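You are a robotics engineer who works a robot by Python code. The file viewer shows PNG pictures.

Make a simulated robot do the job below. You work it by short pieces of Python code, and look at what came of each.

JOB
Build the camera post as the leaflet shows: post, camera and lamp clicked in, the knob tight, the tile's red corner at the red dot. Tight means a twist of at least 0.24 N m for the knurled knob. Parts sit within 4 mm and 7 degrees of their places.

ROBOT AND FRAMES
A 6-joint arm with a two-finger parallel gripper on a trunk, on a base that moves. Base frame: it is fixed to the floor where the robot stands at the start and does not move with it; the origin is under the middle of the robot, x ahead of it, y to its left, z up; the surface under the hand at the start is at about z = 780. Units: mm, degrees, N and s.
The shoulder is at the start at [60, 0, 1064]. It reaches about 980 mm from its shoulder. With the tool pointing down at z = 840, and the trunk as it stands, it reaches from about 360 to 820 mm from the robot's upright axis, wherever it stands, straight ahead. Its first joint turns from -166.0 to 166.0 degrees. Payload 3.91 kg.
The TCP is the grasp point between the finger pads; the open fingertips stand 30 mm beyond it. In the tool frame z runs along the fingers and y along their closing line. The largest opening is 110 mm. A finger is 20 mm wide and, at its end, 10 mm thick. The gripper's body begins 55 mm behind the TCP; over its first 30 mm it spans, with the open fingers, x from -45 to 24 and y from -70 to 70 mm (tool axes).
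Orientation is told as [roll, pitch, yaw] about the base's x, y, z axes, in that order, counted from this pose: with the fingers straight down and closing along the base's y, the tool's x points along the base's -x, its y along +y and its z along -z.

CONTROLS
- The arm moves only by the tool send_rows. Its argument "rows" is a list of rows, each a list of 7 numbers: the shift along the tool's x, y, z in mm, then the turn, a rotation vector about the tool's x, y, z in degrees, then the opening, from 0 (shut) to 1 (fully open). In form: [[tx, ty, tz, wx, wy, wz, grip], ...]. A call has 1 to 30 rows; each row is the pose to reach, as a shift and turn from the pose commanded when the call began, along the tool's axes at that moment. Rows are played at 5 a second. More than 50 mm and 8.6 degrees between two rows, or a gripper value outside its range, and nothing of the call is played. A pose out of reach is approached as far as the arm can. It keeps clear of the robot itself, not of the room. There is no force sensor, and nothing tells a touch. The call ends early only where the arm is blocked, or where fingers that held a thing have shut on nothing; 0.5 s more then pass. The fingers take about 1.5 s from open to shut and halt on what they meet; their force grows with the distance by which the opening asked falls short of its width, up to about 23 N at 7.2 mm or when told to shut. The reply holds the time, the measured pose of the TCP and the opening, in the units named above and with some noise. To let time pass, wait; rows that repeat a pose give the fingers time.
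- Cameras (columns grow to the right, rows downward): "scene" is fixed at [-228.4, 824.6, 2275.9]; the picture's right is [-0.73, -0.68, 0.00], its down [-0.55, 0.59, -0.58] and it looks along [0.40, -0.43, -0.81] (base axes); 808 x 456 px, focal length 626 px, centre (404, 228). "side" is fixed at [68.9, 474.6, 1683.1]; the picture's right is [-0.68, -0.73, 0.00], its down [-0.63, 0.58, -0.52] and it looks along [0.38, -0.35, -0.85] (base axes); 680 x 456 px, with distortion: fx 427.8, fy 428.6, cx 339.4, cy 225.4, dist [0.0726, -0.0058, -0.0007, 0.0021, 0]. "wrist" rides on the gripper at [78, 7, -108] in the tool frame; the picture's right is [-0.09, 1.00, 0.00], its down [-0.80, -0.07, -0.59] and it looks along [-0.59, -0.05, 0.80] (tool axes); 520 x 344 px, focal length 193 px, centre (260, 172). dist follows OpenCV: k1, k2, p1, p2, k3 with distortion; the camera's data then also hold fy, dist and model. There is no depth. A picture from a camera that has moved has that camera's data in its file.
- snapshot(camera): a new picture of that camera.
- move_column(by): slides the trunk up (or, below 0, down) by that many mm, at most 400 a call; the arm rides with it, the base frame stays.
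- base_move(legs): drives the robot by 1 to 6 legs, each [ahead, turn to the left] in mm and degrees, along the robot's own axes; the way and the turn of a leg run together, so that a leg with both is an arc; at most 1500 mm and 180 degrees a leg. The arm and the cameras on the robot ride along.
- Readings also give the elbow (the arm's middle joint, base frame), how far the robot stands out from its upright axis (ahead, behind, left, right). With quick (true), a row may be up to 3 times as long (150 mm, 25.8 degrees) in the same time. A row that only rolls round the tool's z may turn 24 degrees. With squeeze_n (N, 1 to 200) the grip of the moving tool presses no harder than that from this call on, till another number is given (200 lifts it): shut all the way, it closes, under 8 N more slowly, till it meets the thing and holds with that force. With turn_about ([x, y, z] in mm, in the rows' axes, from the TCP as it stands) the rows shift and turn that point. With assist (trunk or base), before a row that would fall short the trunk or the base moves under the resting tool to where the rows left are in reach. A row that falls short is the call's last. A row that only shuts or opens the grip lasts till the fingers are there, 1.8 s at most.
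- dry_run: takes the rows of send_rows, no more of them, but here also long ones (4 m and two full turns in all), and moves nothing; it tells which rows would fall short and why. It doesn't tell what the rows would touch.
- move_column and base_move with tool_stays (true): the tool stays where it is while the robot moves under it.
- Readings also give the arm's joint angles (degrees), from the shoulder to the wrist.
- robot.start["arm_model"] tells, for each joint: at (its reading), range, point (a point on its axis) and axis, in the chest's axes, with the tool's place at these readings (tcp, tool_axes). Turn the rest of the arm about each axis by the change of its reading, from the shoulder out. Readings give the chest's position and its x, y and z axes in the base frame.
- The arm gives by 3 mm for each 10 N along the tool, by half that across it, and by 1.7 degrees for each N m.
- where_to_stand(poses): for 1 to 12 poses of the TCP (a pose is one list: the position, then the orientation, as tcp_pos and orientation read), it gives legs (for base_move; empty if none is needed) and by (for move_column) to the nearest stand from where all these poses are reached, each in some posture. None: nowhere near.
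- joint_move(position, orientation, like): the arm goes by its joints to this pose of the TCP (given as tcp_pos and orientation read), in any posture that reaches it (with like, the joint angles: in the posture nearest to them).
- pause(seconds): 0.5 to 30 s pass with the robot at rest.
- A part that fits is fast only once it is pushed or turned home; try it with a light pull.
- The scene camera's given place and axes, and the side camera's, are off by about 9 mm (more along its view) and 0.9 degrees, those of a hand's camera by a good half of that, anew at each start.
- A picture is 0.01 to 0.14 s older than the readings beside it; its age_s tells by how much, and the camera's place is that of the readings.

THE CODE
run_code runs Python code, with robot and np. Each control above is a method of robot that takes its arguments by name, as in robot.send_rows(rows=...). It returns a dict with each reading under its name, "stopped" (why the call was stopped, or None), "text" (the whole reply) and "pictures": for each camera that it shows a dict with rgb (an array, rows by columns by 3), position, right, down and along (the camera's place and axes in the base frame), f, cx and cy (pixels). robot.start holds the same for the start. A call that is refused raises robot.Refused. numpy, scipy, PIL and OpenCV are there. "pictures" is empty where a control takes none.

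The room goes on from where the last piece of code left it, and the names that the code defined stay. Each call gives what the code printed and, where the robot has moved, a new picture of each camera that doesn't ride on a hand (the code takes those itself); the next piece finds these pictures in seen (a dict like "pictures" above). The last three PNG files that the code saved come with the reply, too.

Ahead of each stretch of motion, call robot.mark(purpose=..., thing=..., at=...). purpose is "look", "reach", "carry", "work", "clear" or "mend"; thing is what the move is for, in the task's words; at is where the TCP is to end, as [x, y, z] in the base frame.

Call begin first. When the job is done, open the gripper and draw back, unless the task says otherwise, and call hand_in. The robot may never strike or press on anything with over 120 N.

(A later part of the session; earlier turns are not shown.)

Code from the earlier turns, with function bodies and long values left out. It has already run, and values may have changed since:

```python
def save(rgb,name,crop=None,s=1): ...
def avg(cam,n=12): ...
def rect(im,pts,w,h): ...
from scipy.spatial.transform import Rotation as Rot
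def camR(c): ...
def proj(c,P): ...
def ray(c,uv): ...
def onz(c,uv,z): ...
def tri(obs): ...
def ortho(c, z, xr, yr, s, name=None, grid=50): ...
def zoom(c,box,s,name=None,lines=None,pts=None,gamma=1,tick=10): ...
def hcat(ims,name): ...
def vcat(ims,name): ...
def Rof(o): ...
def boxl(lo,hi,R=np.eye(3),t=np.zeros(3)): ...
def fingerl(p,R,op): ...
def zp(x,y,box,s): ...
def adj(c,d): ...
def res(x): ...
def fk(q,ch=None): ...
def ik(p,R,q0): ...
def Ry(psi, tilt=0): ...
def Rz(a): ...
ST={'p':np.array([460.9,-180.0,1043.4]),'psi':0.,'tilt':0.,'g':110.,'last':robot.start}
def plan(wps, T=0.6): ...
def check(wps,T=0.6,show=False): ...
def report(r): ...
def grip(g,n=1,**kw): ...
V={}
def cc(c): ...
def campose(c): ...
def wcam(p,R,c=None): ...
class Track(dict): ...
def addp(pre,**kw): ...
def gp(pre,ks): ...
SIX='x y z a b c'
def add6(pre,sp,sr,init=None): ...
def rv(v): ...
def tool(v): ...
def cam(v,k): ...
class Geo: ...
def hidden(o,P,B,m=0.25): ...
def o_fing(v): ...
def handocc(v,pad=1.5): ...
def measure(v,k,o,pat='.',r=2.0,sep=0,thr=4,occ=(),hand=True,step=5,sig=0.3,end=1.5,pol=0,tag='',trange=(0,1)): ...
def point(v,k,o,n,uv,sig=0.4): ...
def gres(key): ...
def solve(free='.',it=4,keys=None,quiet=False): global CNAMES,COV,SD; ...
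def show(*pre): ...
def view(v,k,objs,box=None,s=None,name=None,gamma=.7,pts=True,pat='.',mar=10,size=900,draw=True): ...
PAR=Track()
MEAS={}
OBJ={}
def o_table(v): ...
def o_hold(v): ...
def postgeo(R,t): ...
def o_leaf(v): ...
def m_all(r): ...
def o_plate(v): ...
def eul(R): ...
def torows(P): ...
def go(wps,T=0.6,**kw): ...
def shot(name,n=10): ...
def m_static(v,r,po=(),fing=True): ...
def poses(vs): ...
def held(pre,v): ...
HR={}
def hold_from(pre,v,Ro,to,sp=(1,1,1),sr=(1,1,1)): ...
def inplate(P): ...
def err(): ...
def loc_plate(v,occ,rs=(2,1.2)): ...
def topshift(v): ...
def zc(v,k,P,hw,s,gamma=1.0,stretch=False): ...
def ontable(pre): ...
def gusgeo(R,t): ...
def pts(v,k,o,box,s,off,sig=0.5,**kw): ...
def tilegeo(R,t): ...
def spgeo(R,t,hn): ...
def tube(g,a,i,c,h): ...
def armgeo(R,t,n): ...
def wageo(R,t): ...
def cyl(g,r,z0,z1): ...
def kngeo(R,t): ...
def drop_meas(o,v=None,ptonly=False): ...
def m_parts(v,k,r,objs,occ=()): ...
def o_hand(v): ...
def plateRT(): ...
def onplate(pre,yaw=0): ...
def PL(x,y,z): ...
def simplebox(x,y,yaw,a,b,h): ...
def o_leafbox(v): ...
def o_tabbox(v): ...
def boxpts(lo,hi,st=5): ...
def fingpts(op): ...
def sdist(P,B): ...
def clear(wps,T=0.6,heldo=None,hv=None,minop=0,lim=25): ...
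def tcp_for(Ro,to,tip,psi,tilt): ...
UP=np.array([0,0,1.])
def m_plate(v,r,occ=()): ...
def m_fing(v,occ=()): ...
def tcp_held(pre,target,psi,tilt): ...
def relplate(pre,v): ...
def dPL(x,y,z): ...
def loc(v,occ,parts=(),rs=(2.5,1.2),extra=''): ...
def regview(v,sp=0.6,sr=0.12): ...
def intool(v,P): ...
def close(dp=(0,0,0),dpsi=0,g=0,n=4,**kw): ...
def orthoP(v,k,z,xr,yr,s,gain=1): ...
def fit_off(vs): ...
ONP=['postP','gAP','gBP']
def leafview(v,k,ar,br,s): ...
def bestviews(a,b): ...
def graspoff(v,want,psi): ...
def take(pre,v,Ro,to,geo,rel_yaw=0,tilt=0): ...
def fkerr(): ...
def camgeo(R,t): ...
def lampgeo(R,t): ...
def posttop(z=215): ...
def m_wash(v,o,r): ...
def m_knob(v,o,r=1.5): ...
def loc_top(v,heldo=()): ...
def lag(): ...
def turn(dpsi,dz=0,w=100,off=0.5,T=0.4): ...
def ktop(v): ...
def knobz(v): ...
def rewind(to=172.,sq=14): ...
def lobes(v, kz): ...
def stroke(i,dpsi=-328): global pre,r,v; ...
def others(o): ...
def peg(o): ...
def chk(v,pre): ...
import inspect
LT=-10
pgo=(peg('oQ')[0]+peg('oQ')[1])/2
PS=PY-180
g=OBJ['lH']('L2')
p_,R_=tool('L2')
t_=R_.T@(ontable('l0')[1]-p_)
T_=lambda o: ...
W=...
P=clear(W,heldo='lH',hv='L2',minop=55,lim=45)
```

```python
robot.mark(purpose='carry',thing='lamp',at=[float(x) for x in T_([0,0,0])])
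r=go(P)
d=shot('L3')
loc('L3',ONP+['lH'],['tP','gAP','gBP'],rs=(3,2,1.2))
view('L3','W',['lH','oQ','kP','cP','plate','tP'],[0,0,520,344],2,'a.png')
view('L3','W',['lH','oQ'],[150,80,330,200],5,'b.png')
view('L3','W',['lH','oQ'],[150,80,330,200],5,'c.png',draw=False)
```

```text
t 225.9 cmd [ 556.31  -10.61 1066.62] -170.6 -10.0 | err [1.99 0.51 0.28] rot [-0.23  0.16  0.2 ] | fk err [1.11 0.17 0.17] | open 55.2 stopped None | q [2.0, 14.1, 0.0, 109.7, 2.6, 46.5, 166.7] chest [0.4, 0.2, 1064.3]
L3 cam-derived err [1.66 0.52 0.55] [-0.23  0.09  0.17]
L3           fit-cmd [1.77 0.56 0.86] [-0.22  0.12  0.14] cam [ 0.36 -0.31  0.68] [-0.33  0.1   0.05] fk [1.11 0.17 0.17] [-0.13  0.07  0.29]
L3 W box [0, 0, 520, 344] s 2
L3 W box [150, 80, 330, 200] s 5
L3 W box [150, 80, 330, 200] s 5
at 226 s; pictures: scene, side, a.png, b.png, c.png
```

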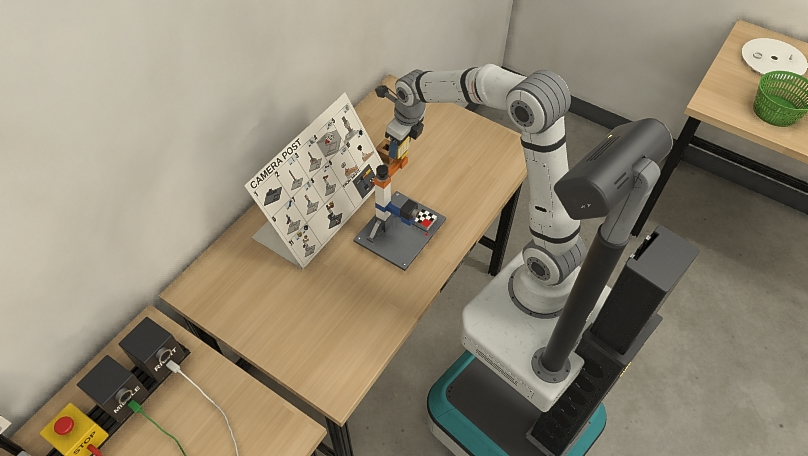

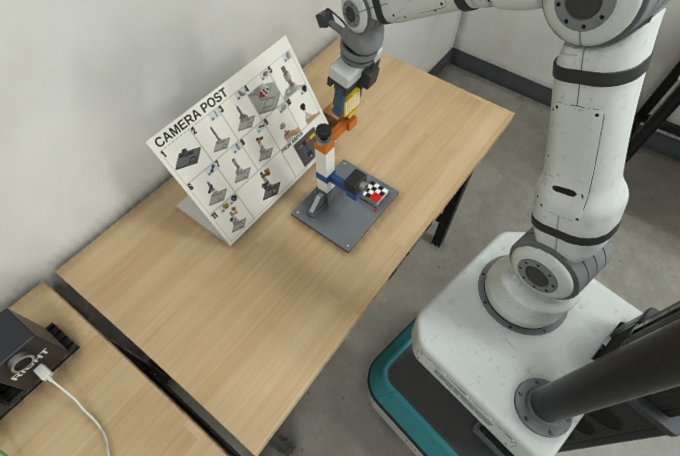

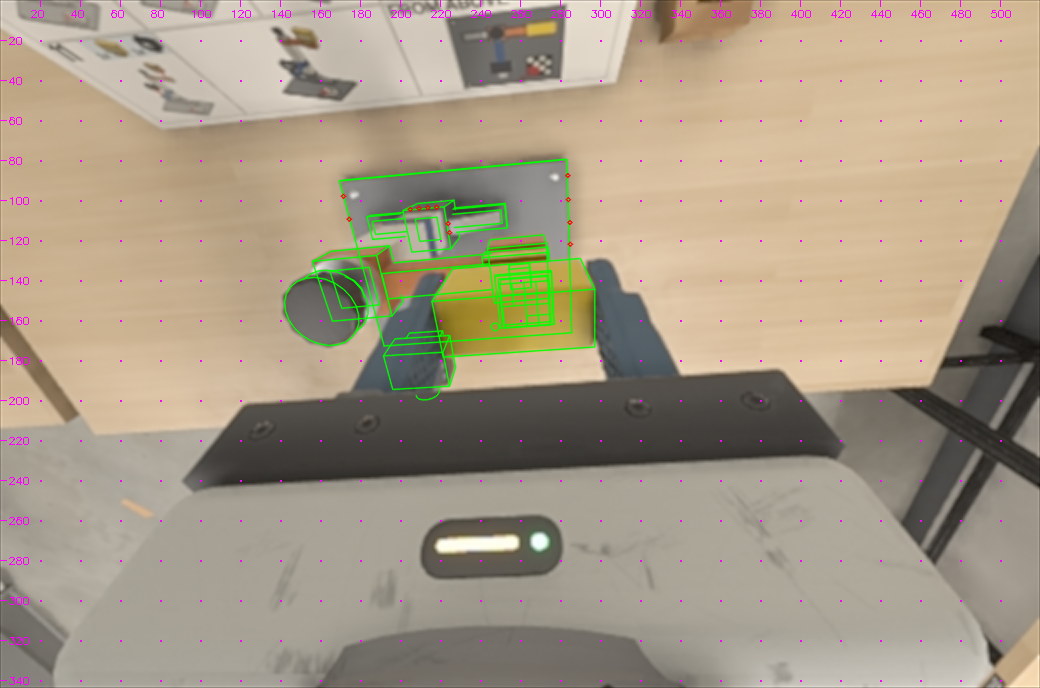

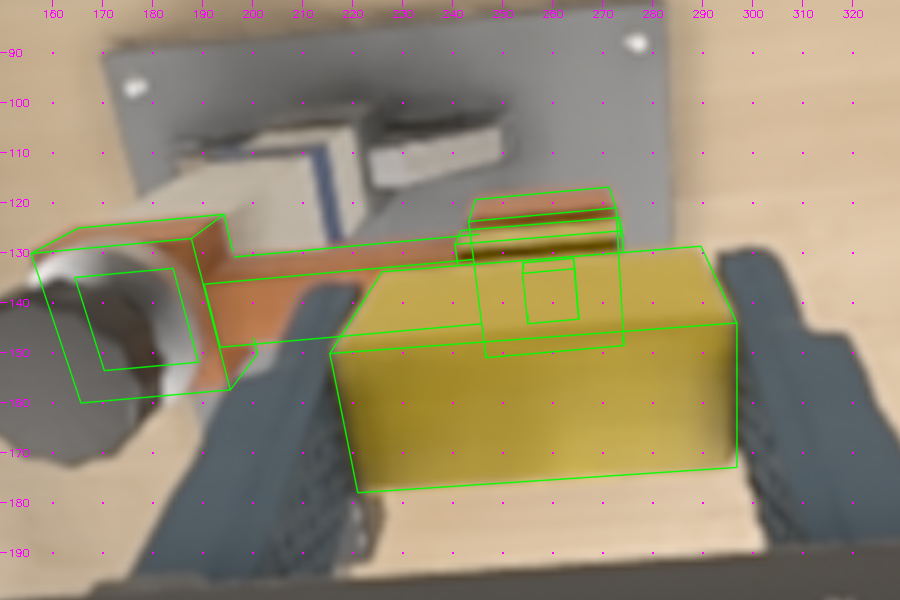

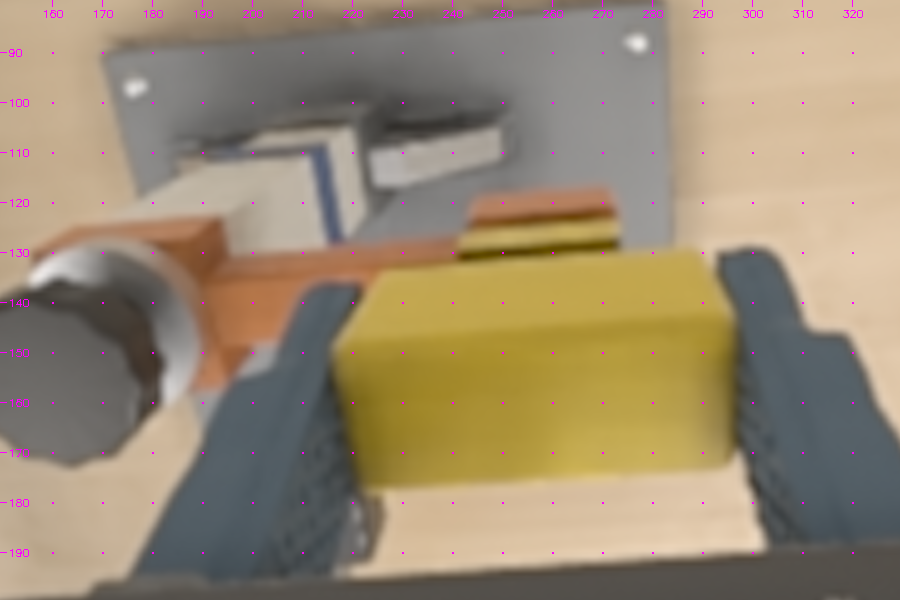

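```python
q0=relplate('lH','L3'); print('e0',pgo-q0)
m_parts('L3','W',1.5,['oQ'],occ=['lH','kP','wP']); solve(r'v_L3\.',it=2,quiet=True); poses(['L3'])
q=relplate('lH','L3'); e=pgo-q; print('e',e)
view('L3','W',['oQ'],[225,108,295,142],13,'a.png')
view('L3','W',['lH'],[225,108,295,142],13,'b.png')
view('L3','W',['lH'],[225,108,295,142],13,'c.png',draw=False)
show('oQ'); print(OBJ['oQ']('L3').B)
```

```text
lH L3 in plate [  1.8  -85.   238.74] yaw,pitch,roll [-179.95    0.19    0.31] up [-0.19  0.31]
e0 [ -1.71  -0.11 -15.85]
L3           fit-cmd [1.61 0.38 0.79] [-0.2   0.08  0.17] cam [ 0.36 -0.31  0.68] [-0.33  0.1   0.05] fk [1.11 0.17 0.17] [-0.13  0.07  0.29]
lH L3 in plate [  1.65 -85.15 238.68] yaw,pitch,roll [-179.92    0.24    0.3 ] up [-0.24  0.3 ]
e [ -1.56   0.04 -15.79]
L3 W box [225, 108, 295, 142] s 13
L3 W box [225, 108, 295, 142] s 13
L3 W box [225, 108, 295, 142] s 13
oQ x=-0.27(0.22) y=0.19(0.25) z=204.04(0.48) a=1.40(0.43) b=-0.08(0.55) c=0.27(0.19)
[(array([[ 0.17,  0.99,  0.  ],
       [-0.99,  0.17, -0.02],
       [-0.02,  0.  ,  1.  ]]), array([544.32,  73.64, 984.5 ]), array([ 10.04, -16.01,   0.  ]), array([16.01, 16.01, 19.53])), (array([[ 0.17,  0.99,  0.  ],
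       [-0.99,  0.17, -0.02],
       [-0.02,  0.  ,  1.  ]]), array([544.32,  73.64, 984.5 ]), array([-16.01,  10.04,   0.  ]), array([16.01, 16.01, 19.53])), (array([[ 0.17,  0.99,  0.  ],
       [-0.99,  0.17, -0.02],
       [-0.02,  0.  ,  1.  ]]), array([544.32,  73.64, 984.5 ]), array([ 12.12, -16.01,   0.  ]), array([16.01, 16.01, 21.61])), (array([[ 0.17,  0.99,  0.  ],
       [-0.99,  0.17, -0.02],
       [-0.02,  0.  ,  1.  ]]), array([544.32,  73.64, 984.5 ]), array([-16.01,  12.12,   0.  ]), array([16.01, 16.01, 21.61])), (array([[ 0.17,  0.99,  0.  ],
       [-0.99,  0.17, -0.02],
       [-0.02,  0.  ,  1.  ]]), array([544.32,  73.64, 984.5 ]), array([-16.01, -16.01,   0.  ]), array([-10.04,  16.01,  19.53])), (array([[ 0.17,  0.99,  0.  ],
       [-0.99,  0.17, -0.02],
       [-0.02,  0.  ,  1.  ]]), array([544.32,  73.64, 984.5 ]), array([-16.01, -16.01,   0.  ]), array([ 16.01, -10.04,  19.53])), (array([[ 0.17,  0.99,  0.  ],
       [-0.99,  0.17, -0.02],
       [-0.02,  0.  ,  1.  ]]), array([544.32,  73.64, 984.5 ]), array([-16.01, -16.01,   0.  ]), array([-12.12,  16.01,  21.61])), (array([[ 0.17,  0.99,  0.  ],
       [-0.99,  0.17, -0.02],
       [-0.02,  0.  ,  1.  ]]), array([544.32,  73.64, 984.5 ]), array([-16.01, -16.01,   0.  ]), array([ 16.01, -12.12,  21.61])), (array([[ 0.17,  0.99,  0.  ],
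       [-0.99,  0.17, -0.02],
       [-0.02,  0.  ,  1.  ]]), array([544.32,  73.64, 984.5 ]), array([16.01, -6.68,  0.  ]), array([70.25,  6.68, 21.13])), (array([[ 0.17,  0.99,  0.  ],
       [-0.99,  0.17, -0.02],
       [-0.02,  0.  ,  1.  ]]), array([544.32,  73.64, 984.5 ]), array([ 70.25, -14.15,   0.  ]), array([99.  , 14.15, 20.92])), (array([[ 0.17,  0.99,  0.  ],
       [-0.99,  0.17, -0.02],
       [-0.02,  0.  ,  1.  ]]), array([544.32,  73.64, 984.5 ]), array([79.98, -5.05, 20.92]), array([90.04,  5.05, 28.62]))]
at 226 s; pictures: a.png, b.png, c.png
```

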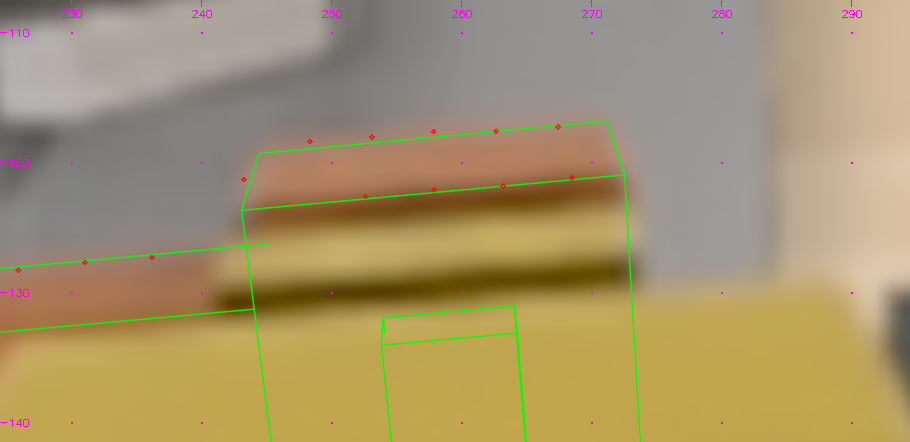

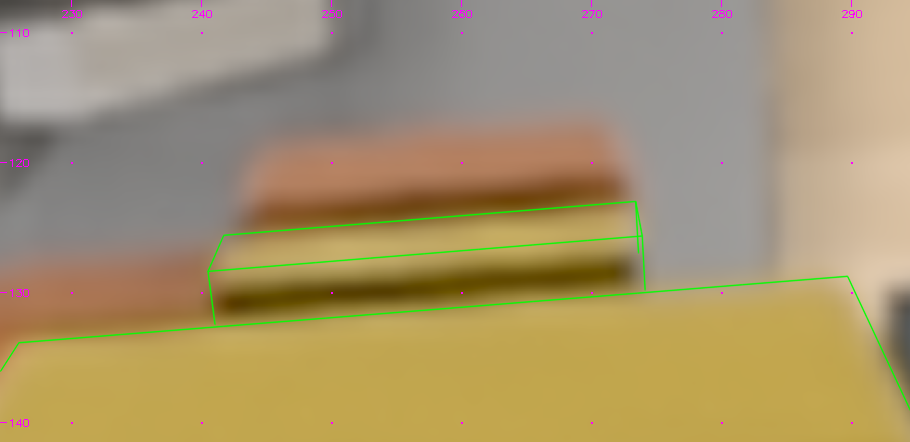

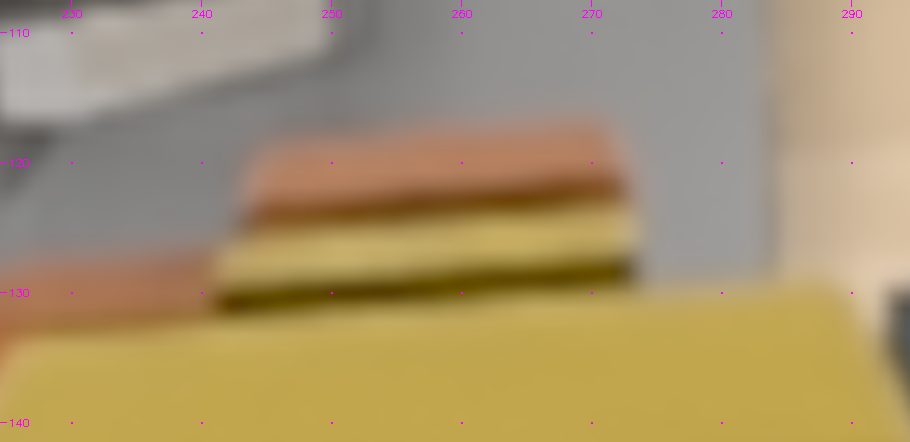

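```python
def goR(L_,**kw):
    Rc=ST['Rc'] if ST.get('Rc') is not None else Ry(ST['psi'],ST['tilt']); p0=ST['p']
    rows=[[float(x) for x in np.r_[Rc.T@(p-p0),Rot.from_matrix(Rc.T@R_).as_rotvec(degrees=True),g/110]] for p,R_,g in L_]
    r=robot.send_rows(rows=rows,**kw); ST.update(p=L_[-1][0].copy(),Rc=L_[-1][1].copy(),g=float(L_[-1][2]),last=r)
    if r['stopped']: print(r['text']); ST['p']=np.array(r['tcp_pos']); ST['Rc']=Rof(r['orientation'])
    report(r); return r
hoff=gp('lH','x y z'); Rb_=Ry(ST['psi'],ST['tilt']); foot0=ST['p']+Rb_@hoff; u_=dPL(1,0,0)
def lpose(dz,f=1.,dxy=(-1.3,0.0),g=0):
    R_=Rot.from_rotvec(u_*1.6*f,degrees=True).as_matrix()@Rb_; return (foot0+dPL(dxy[0]*f,dxy[1]*f,dz)-R_@hoff,R_,g)
r=goR([lpose(-2,.5),lpose(-4.5,1),lpose(-7,1),lpose(-9.5,1),lpose(-12,1)])
print(fk(r['joint angles'],r['chest position'])[0]+[0.9,0.7,0.3]-ST['p'])
d=shot('L4'); loc('L4',ONP+['lH'],['tP','gAP','gBP'],rs=(3,2,1.2)); q=relplate('lH','L4'); print(pgo-q)
view('L4','W',['oQ','lH'],[150,80,330,200],5,'a.png')
view('L4','W',['oQ','lH'],[225,108,295,142],13,'b.png')
view('L4','W',['lH'],[225,108,295,142],13,'c.png',draw=False)
```

```text
t 227.2 cmd [ 555.25  -12.15 1054.6 ] -170.6 -10.0 | err [-0.05  0.45 -0.1 ] rot [1.46 0.24 0.3 ] | fk err [-0.23  0.43 -0.7 ] | open 55.2 stopped None | q [2.8, 14.8, 0.0, 111.0, 5.0, 44.8, 164.4] chest [0.4, -0.1, 1064.3]
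[ 0.67  1.13 -0.4 ]
L4 cam-derived err [ 0.32  0.78 -0.69] [1.32 0.21 0.19]
L4           fit-cmd [ 0.18  1.05 -0.44] [1.31 0.21 0.15] cam [-0.93 -0.21 -1.23] [1.23 0.22 0.09] fk [-0.23  0.43 -0.7 ] [1.4 0.2 0.3]
lH L4 in plate [ -0.85 -84.33 225.45] yaw,pitch,roll [-179.95    0.35   -1.21] up [-0.35 -1.21]
[ 0.95 -0.78 -2.56]
L4 W box [150, 80, 330, 200] s 5
L4 W box [225, 108, 295, 142] s 13
L4 W box [225, 108, 295, 142] s 13
at 227 s; pictures: scene, side, a.png, b.png, c.png
```

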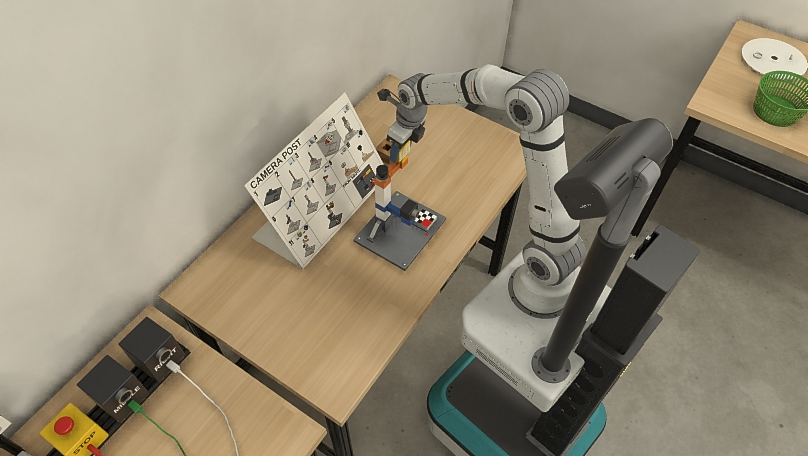

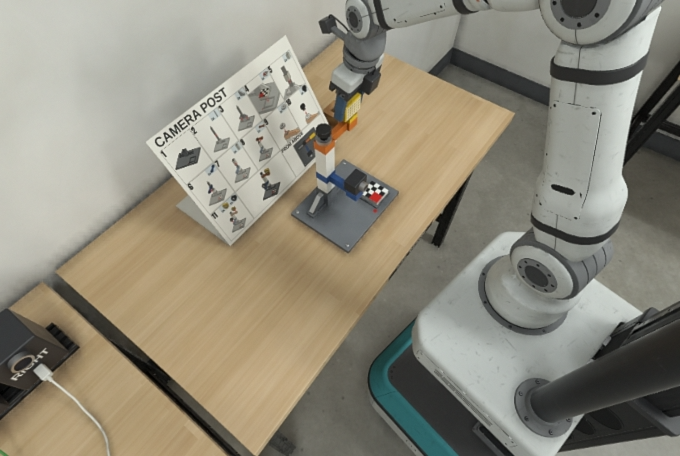

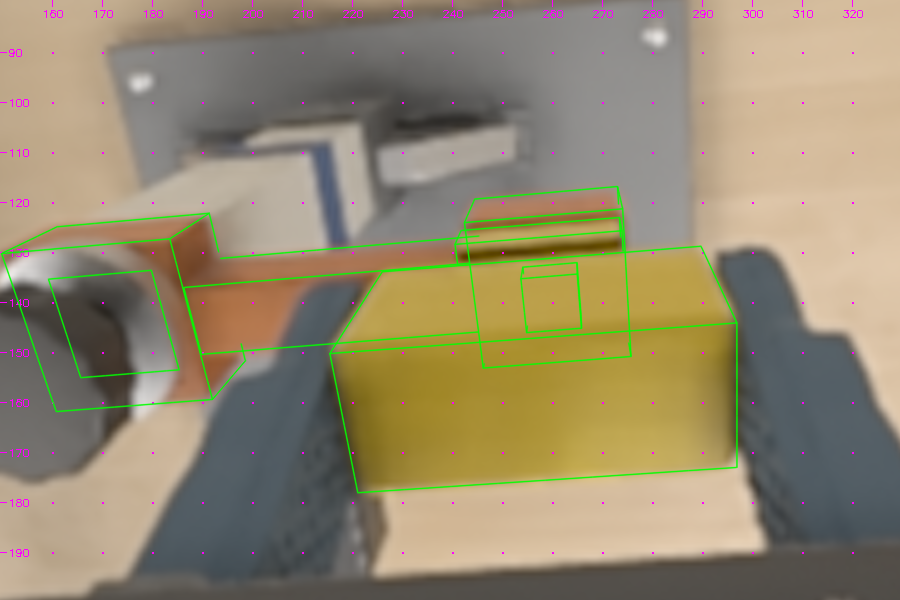

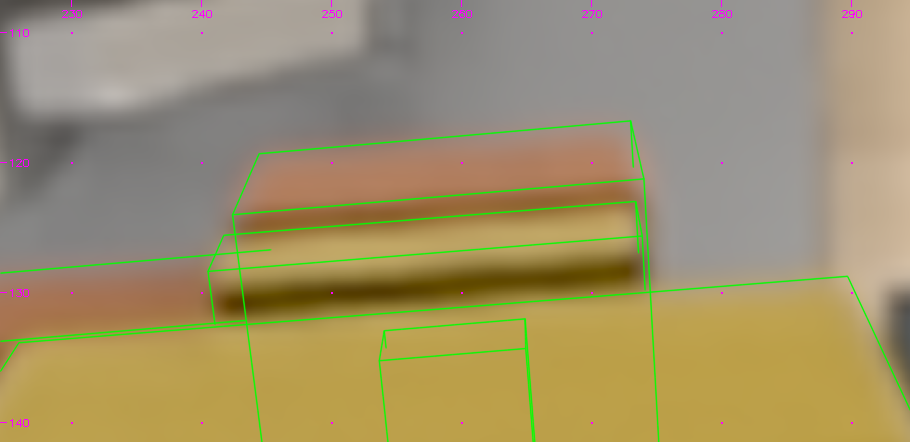

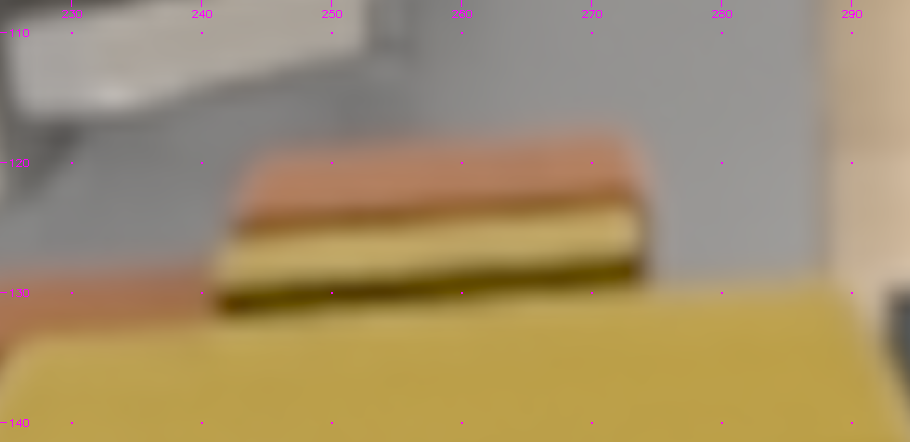

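```python
DX=(-0.8,-0.4)
robot.mark(purpose='work',thing='lamp',at=[float(x) for x in lpose(-15,1,DX)[0]])
r=goR([lpose(z,1,DX) for z in(-14,-16,-18,-19.7,-21)])
print(fkerr())
d=shot('L5'); loc('L5',ONP+['lH'],['tP','gAP','gBP'],rs=(3,2,1.2)); q=relplate('lH','L5'); print(pgo-q)
view('L5','W',['oQ','lH'],[150,80,330,200],5,'a.png')
view('L5','W',['lH'],[225,108,295,142],13,'c.png',draw=False)
```

```text
t 228.5 cmd [ 555.81  -12.47 1045.6 ] -170.6 -10.0 | err [ 0.39 -1.23  4.5 ] rot [2.09 0.04 0.51] | fk err [-0.53 -1.26  5.9 ] | open 55.2 stopped None | q [3.3, 15.3, 0.0, 111.0, 6.0, 44.4, 163.2] chest [-0.8, -0.1, 1065.8]
[ 0.37 -0.56  6.2 ]
L5 cam-derived err [ 0.02 -0.49  5.85] [1.95 0.11 0.26]
L5           fit-cmd [ 0.25 -0.03  5.85] [1.92 0.08 0.22] cam [-1.08 -0.36  4.38] [1.91 0.03 0.17] fk [-0.53 -1.26  5.9 ] [1.99 0.19 0.36]
lH L5 in plate [ -0.27 -85.31 222.76] yaw,pitch,roll [-179.89    0.58   -1.79] up [-0.57 -1.79]
[0.37 0.2  0.13]
L5 W box [150, 80, 330, 200] s 5
L5 W box [225, 108, 295, 142] s 13
at 228 s; pictures: scene, side, a.png, c.png
```

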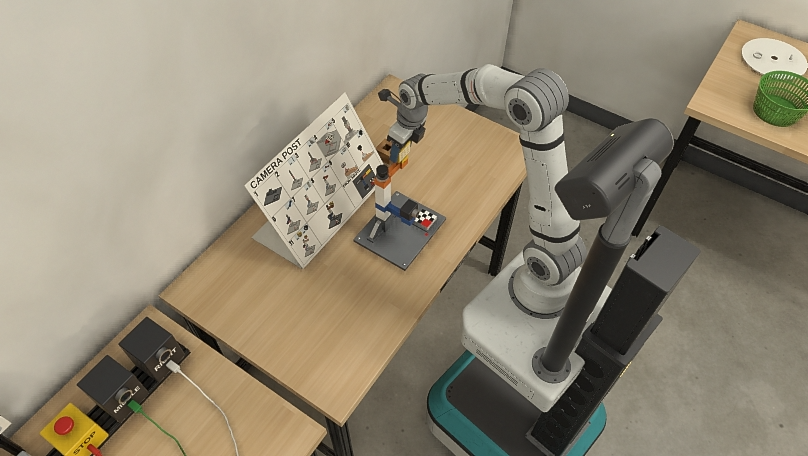

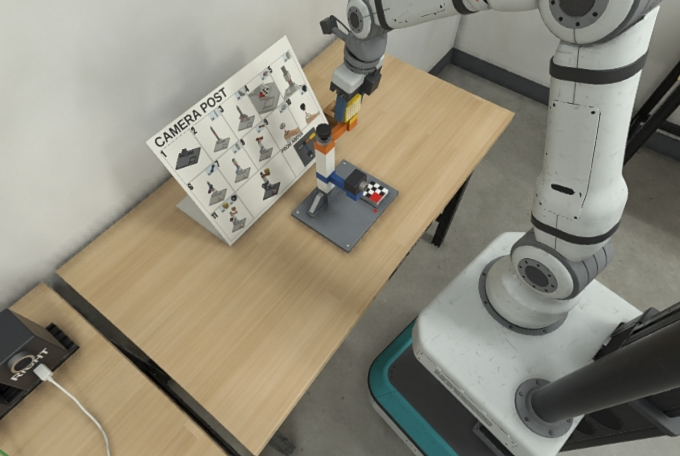

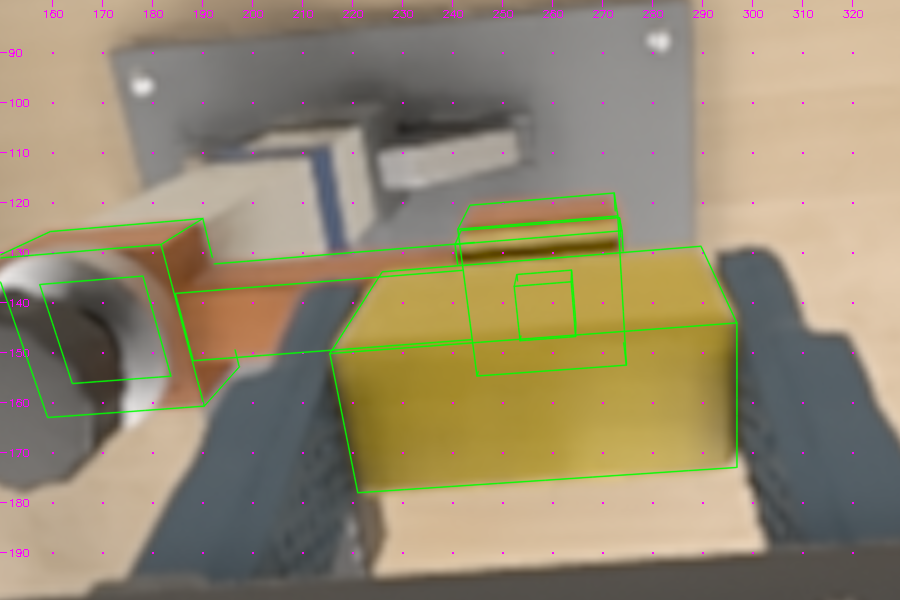

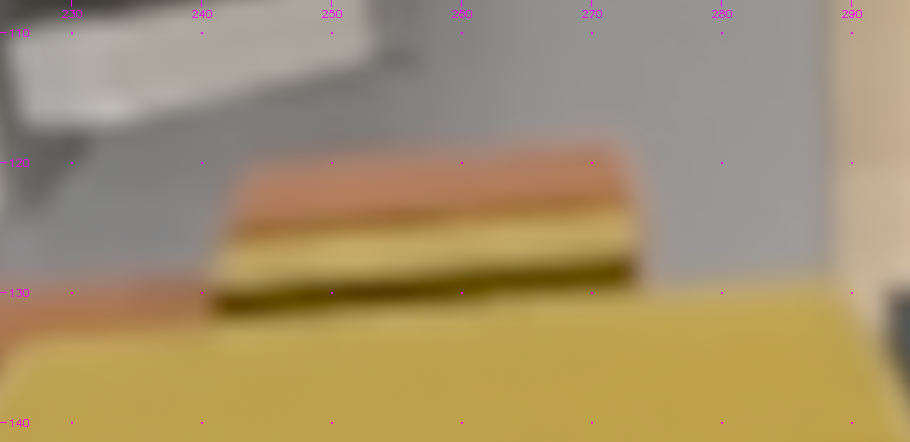

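```python
robot.mark(purpose='work',thing='lamp',at=[float(x) for x in lpose(-9,1,DX)[0]])
r=goR([lpose(z,1,DX) for z in(-18,-14.5,-11.5,-9)])
print(fkerr())
d=shot('L6'); loc('L6',ONP+['lH'],['tP','gAP','gBP'],rs=(3,2,1.2)); q=relplate('lH','L6'); print(pgo-q)
view('L6','W',['oQ','lH'],[150,80,330,200],5,'a.png')
view('L6','W',['lH'],[225,108,295,142],13,'c.png',draw=False)
```

```text
t 229.6 cmd [ 555.81  -12.47 1057.6 ] -170.6 -10.0 | err [-0.31 -0.53 -2.2 ] rot [0.66 0.21 0.26] | fk err [-0.53 -0.95 -1.82] | open 55.2 stopped None | q [2.7, 14.7, 0.0, 110.9, 4.1, 44.9, 165.0] chest [0.5, -0.4, 1064.9]
[ 0.37 -0.25 -1.52]
L6 cam-derived err [ 0.02 -0.34 -1.82] [0.65 0.21 0.24]
L6           fit-cmd [-0.09  0.41 -1.97] [0.66 0.23 0.28] cam [-1.66 -0.52 -2.38] [0.53 0.26 0.14] fk [-0.53 -0.95 -1.82] [0.77 0.17 0.34]
lH L6 in plate [ -0.83 -85.85 226.91] yaw,pitch,roll [-179.82    0.22   -0.57] up [-0.22 -0.57]
[ 0.93  0.74 -4.02]
L6 W box [150, 80, 330, 200] s 5
L6 W box [225, 108, 295, 142] s 13
at 230 s; pictures: scene, side, a.png, c.png
```

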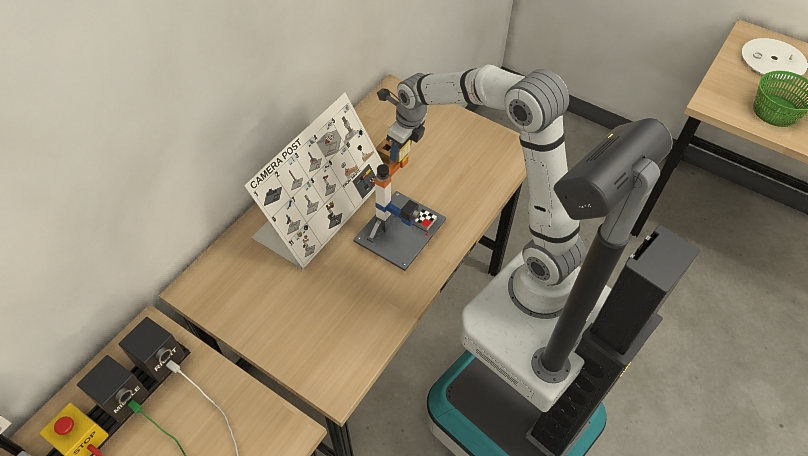

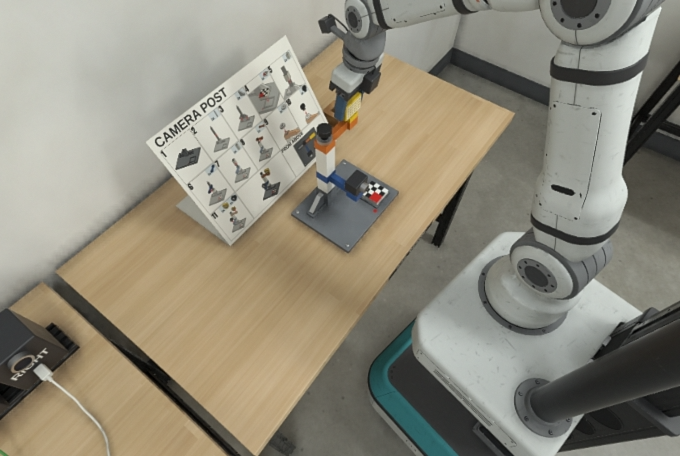

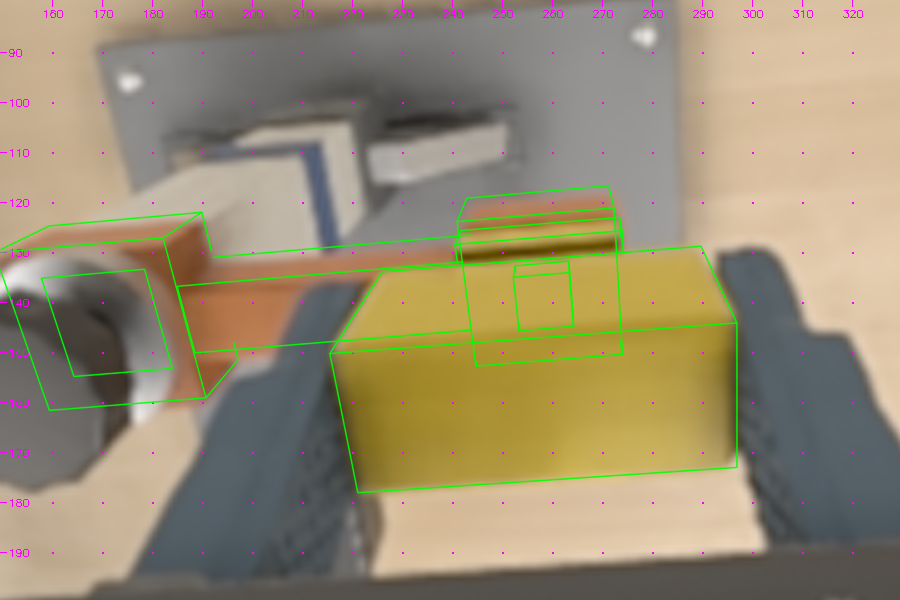

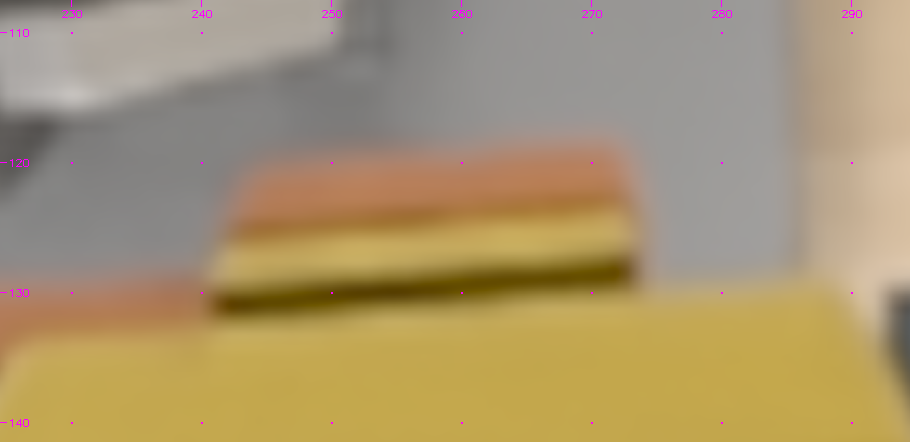

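```python
import cv2
from PIL import Image
def armfit(v,pre,a0,z0):
    addp(pre,x=(-.27,.7),y=(.19,.7),z=(z0,1.),a=(a0,2.),b=(0,.7),c=(.27,1.)); OBJ[pre]=lambda v:armgeo(*onplate(pre,-90),'ora')
    for r_ in(2,1.5,1.2): m_parts(v,'W',r_,[pre],occ=['lH','kP','wP']); solve(pre+r'\.',it=2,quiet=True)
    show(pre); Ra,ta=onplate(pre,-90); Rl,tl=held('lH',v); print(v,'lamp in arm frame',Ra.T@(tl-ta),'rel up',np.degrees((Ra.T@Rl)[:2,2]))
armfit('L4','oA',1.4,204); armfit('L5','oB',1.4,204); armfit('L6','oC',-.5,204.5)
view('L6','W',['oC'],[140,100,300,180],6,'a.png')
view('L5','W',['oB'],[140,100,300,180],6,'b.png')
for v_ in('L4','L5','L6'):
    im=V[v_]['W']; im=im['rgb'] if isinstance(im,dict) else im
    from scipy.ndimage import map_coordinates
    xs=np.arange(248,268); ys=np.arange(114,134,1.)
    pr=np.array([[map_coordinates(im[...,c].astype(float),[y-(xs-258)*0.085,xs],order=1).mean() for c in range(3)] for y in ys])
    print(v_,'R-B',np.round(pr[:,0]-pr[:,2]).astype(int)); print(v_,'G  ',np.round(pr[:,1]).astype(int))
```

```text
oA x=-0.21(0.19) y=0.47(0.44) z=204.73(0.77) a=0.28(1.23) b=-0.74(0.51) c=0.08(0.27)
L4 lamp in arm frame [84.7  -0.49 21.14] rel up [0.93 0.39]
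oB x=-0.26(0.20) y=0.33(0.46) z=204.64(0.82) a=0.97(1.48) b=-1.01(0.48) c=0.28(0.33)
L5 lamp in arm frame [85.32 -0.1  19.57] rel up [0.82 0.43]
oC x=-1.37(0.22) y=-0.01(0.46) z=205.00(0.86) a=-0.31(1.53) b=-0.42(0.54) c=0.34(0.35)
L6 lamp in arm frame [85.96  0.18 21.44] rel up [0.89 0.19]
L6 W box [140, 100, 300, 180] s 6
L5 W box [140, 100, 300, 180] s 6
L4 R-B [  3   3   5  13  31  56  77  87  89  89  90  96 100  97  85  69  69  89 105 115]
L4 G   [100 100 100  99  99  99  96  94  90  76  75 106 132 131 101  57  53  94 126 133]
L5 R-B [  3   3   3   7  18  39  65  84  92  95  98 103 106 101  88  71  69  89 106 116]
L5 G   [ 99 101 101 101 100  99  98  95  93  87  85 107 133 134 105  60  52  93 127 135]
L6 R-B [  3   3   3   7  19  43  72  93 102 105 108 113 116 112  97  77  72  92 109 120]
L6 G   [105 105 106 105 104 104 100  96  94  89  87 111 137 139 110  63  54  96 133 142]
at 230 s; pictures: a.png, b.png
```

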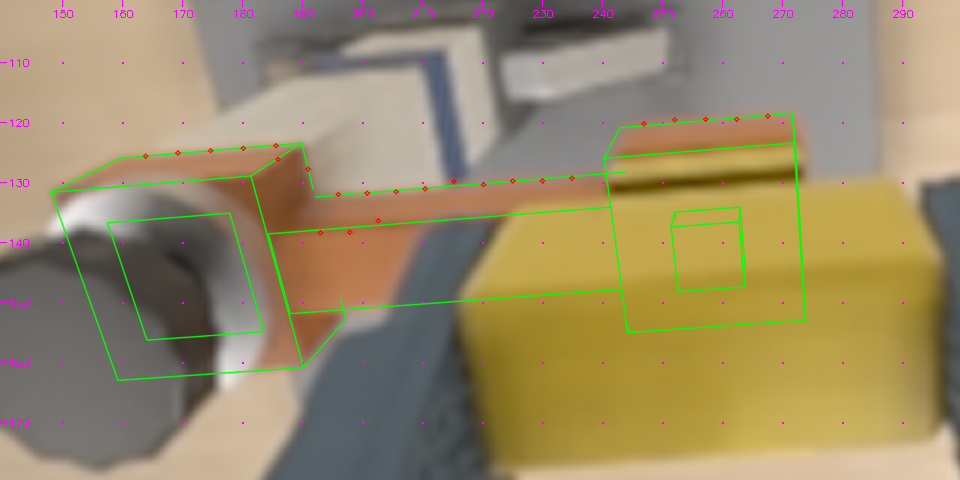

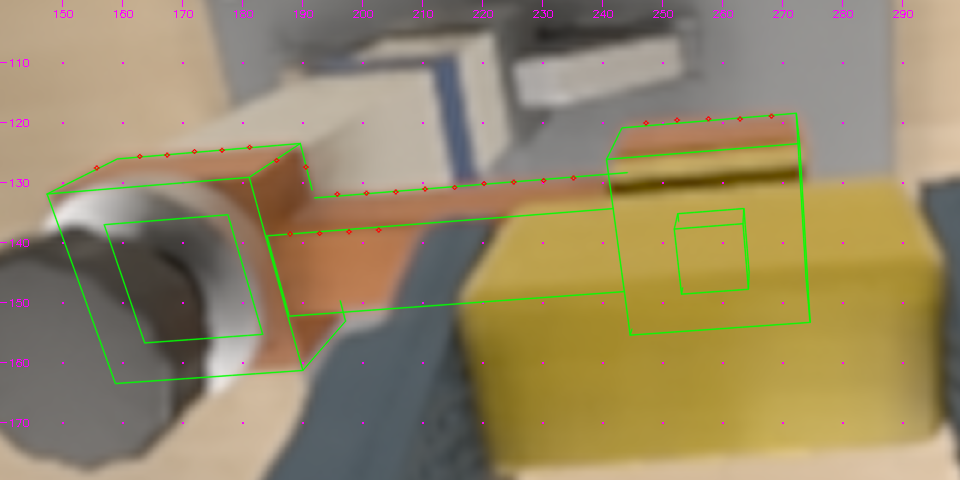

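```python
def lpose2(dz,roll,dxy=DX,g=0):
    R_=Rot.from_rotvec(u_*roll,degrees=True).as_matrix()@Rb_; return (foot0+dPL(dxy[0],dxy[1],dz)-R_@hoff,R_,g)
robot.mark(purpose='work',thing='lamp',at=[float(x) for x in lpose2(-7.3,.3)[0]])
r=goR([lpose2(-8.1,.9),lpose2(-7.3,.3)])
print(fkerr())
d=shot('L7'); loc('L7',ONP+['lH'],['tP','gAP','gBP'],rs=(3,2,1.2)); q=relplate('lH','L7'); print(pgo-q)
def prof(v_):
    im=V[v_]['W']; im=im['rgb'] if isinstance(im,dict) else im
    xs=np.arange(248,268); ys=np.arange(114,134,1.)
    pr=np.array([[map_coordinates(im[...,c].astype(float),[y-(xs-258)*0.085,xs],order=1).mean() for c in range(3)] for y in ys])
    print(v_,'R-B',np.round(pr[:,0]-pr[:,2]).astype(int)); print(v_,'G  ',np.round(pr[:,1]).astype(int))
for v_ in('L4','L5','L6','L7'): prof(v_)
view('L7','W',['oQ','lH'],[150,80,330,200],5,'a.png')
view('L7','W',['lH'],[225,108,295,142],13,'c.png',draw=False)
```

```text
t 230.3 cmd [ 555.63  -11.39 1059.32] -170.6 -10.0 | err [ 0.67  0.69 -1.82] rot [-0.31  0.05 -0.02] | fk err [-0.09 -0.32 -1.34] | open 55.2 stopped None | q [2.0, 14.5, 0.0, 110.8, 2.3, 45.0, 167.1] chest [0.6, -0.2, 1065.0]
[ 0.81  0.38 -1.04]
L7 cam-derived err [ 0.46  0.52 -1.39] [-0.39  0.14 -0.08]
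L7           fit-cmd [ 0.11  0.88 -1.63] [-0.41  0.2  -0.15] cam [-0.65  0.77 -2.82] [-0.44  0.19 -0.18] fk [-0.09 -0.32 -1.34] [-0.34  0.1   0.01]
lH L7 in plate [ -0.67 -85.23 228.95] yaw,pitch,roll [179.77   0.09   0.49] up [-0.08  0.49]
[ 0.77  0.12 -6.06]
L4 R-B [  3   3   5  13  31  56  77  87  89  89  90  96 100  97  85  69  69  89 105 115]
L4 G   [100 100 100  99  99  99  96  94  90  76  75 106 132 131 101  57  53  94 126 133]
L5 R-B [  3   3   3   7  18  39  65  84  92  95  98 103 106 101  88  71  69  89 106 116]
L5 G   [ 99 101 101 101 100  99  98  95  93  87  85 107 133 134 105  60  52  93 127 135]
L6 R-B [  3   3   3   7  19  43  72  93 102 105 108 113 116 112  97  77  72  92 109 120]
L6 G   [105 105 106 105 104 104 100  96  94  89  87 111 137 139 110  63  54  96 133 142]
L7 R-B [  3   3   4   7  19  42  70  90  99 101 104 109 112 108  93  74  69  88 105 115]
L7 G   [105 105 105 105 104 102  97  92  90  85  84 106 131 133 106  61  51  93 128 137]
L7 W box [150, 80, 330, 200] s 5
L7 W box [225, 108, 295, 142] s 13
at 230 s; pictures: scene, side, a.png, c.png
```

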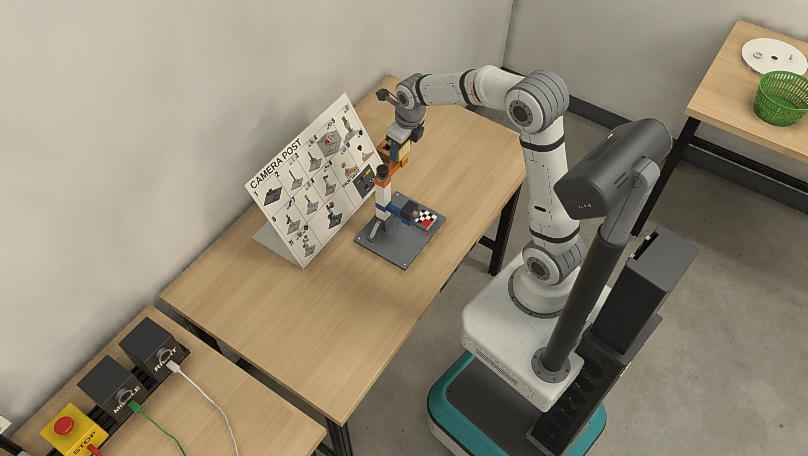

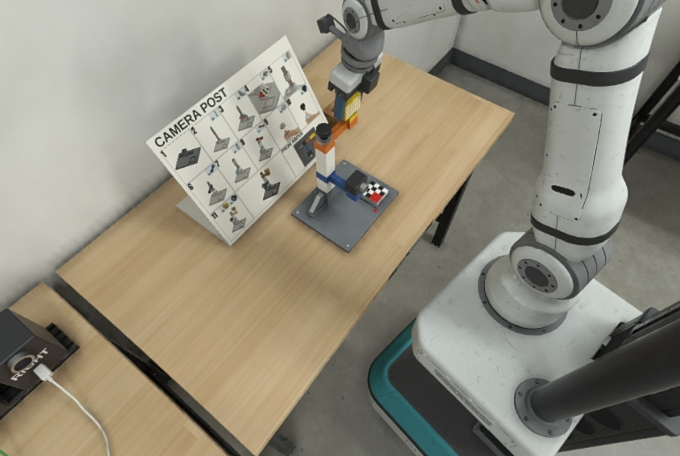

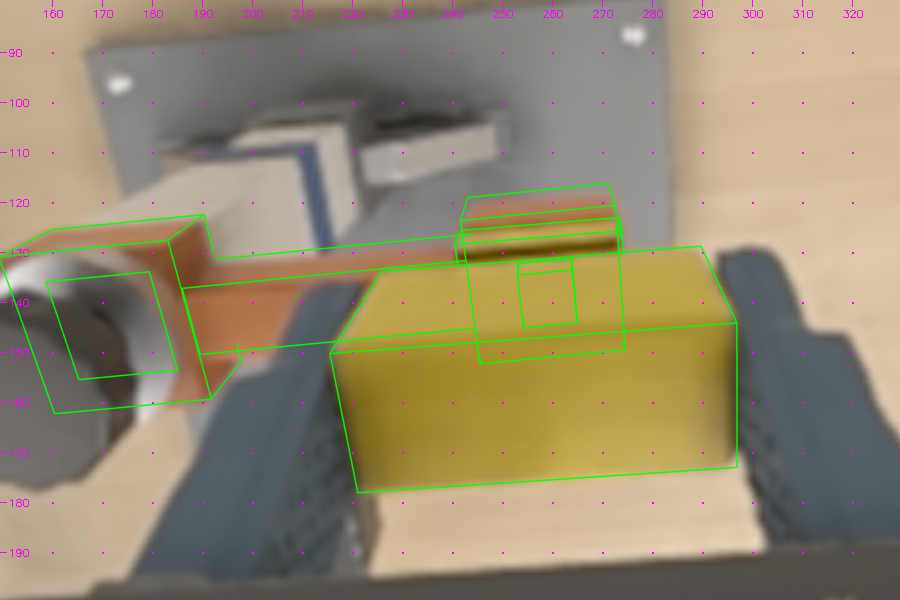

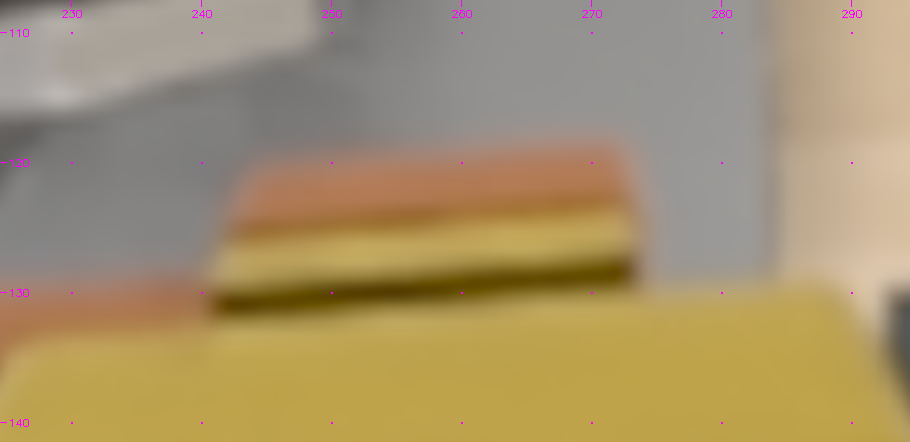

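```python
def IM(v_):
    im=V[v_]['W']; return (im['rgb'] if isinstance(im,dict) else im).astype(float)
def orange(im): return (im[...,0]-im[...,1])/(im.sum(2)+1)*300
def yellow(im): return (im[...,1]-im[...,2])/(im.sum(2)+1)*300
def edge(F,p0,p1,w=2):
    p0,p1=np.array(p0,float),np.array(p1,float); L_=np.linalg.norm(p1-p0); d=(p1-p0)/L_; n=np.array([-d[1],d[0]]); s=np.linspace(0,L_,200)
    pr=np.mean([map_coordinates(F,(p0+o*n+s[:,None]*d).T[::-1],order=3) for o in np.linspace(-w,w,2*w+1)],0); a,b=pr[:25].mean(),pr[-25:].mean()
    return p0+d*s[np.argmin(abs(pr-(a+b)/2))]
for v_ in('L4','L5','L6','L7'):
    im=IM(v_); O=orange(im); Y=yellow(im)
    print(v_,'sleeve R',edge(O,(184,128),(198,127),1)[0].round(2),'sleeve top',edge(O,(172,118),(172,129),5)[1].round(2),'sleeve UL',edge(O,(151,123),(157,132),1).round(2),'beam top',edge(O,(205,125),(205,138),5)[1].round(2),'beam bot',edge(O,(194,150),(203,163),1).round(2),
      'pad R',edge(O,(267,121),(279,120),1)[0].round(2),'pad L',edge(O,(236,123),(248,122),1)[0].round(2),'foot R',edge(Y,(268,126),(280,125),1)[0].round(2),'lamp bot',edge(Y,(258,169),(258,181),5)[1].round(2))
ims=[cv2.resize(IM(v_)[110:182,130:305].astype(np.uint8),None,fx=5,fy=5,interpolation=cv2.INTER_CUBIC) for v_ in('L5','L6','L7')]
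Image.fromarray((255*(np.vstack(ims)/255.)**.7).astype(np.uint8)).save('a.png')
```

```text
L4 sleeve R 191.74 sleeve top 123.64 sleeve UL [155.94 130.42] beam top 131.08 beam bot [196.22 153.2 ] pad R 273.63 pad L 242.99 foot R 274.09 lamp bot 175.27
L5 sleeve R 190.33 sleeve top 125.08 sleeve UL [156.22 130.82] beam top 131.99 beam bot [196.26 153.27] pad R 272.91 pad L 242.51 foot R 273.55 lamp bot 175.39
L6 sleeve R 190.61 sleeve top 124.96 sleeve UL [156.43 131.14] beam top 131.92 beam bot [196.31 153.33] pad R 272.85 pad L 242.69 foot R 273.37 lamp bot 175.45
L7 sleeve R 190.75 sleeve top 124.91 sleeve UL [156.49 131.23] beam top 131.92 beam bot [196.35 153.4 ] pad R 272.91 pad L 242.75 foot R 273.37 lamp bot 175.45
at 230 s; pictures: a.png
```

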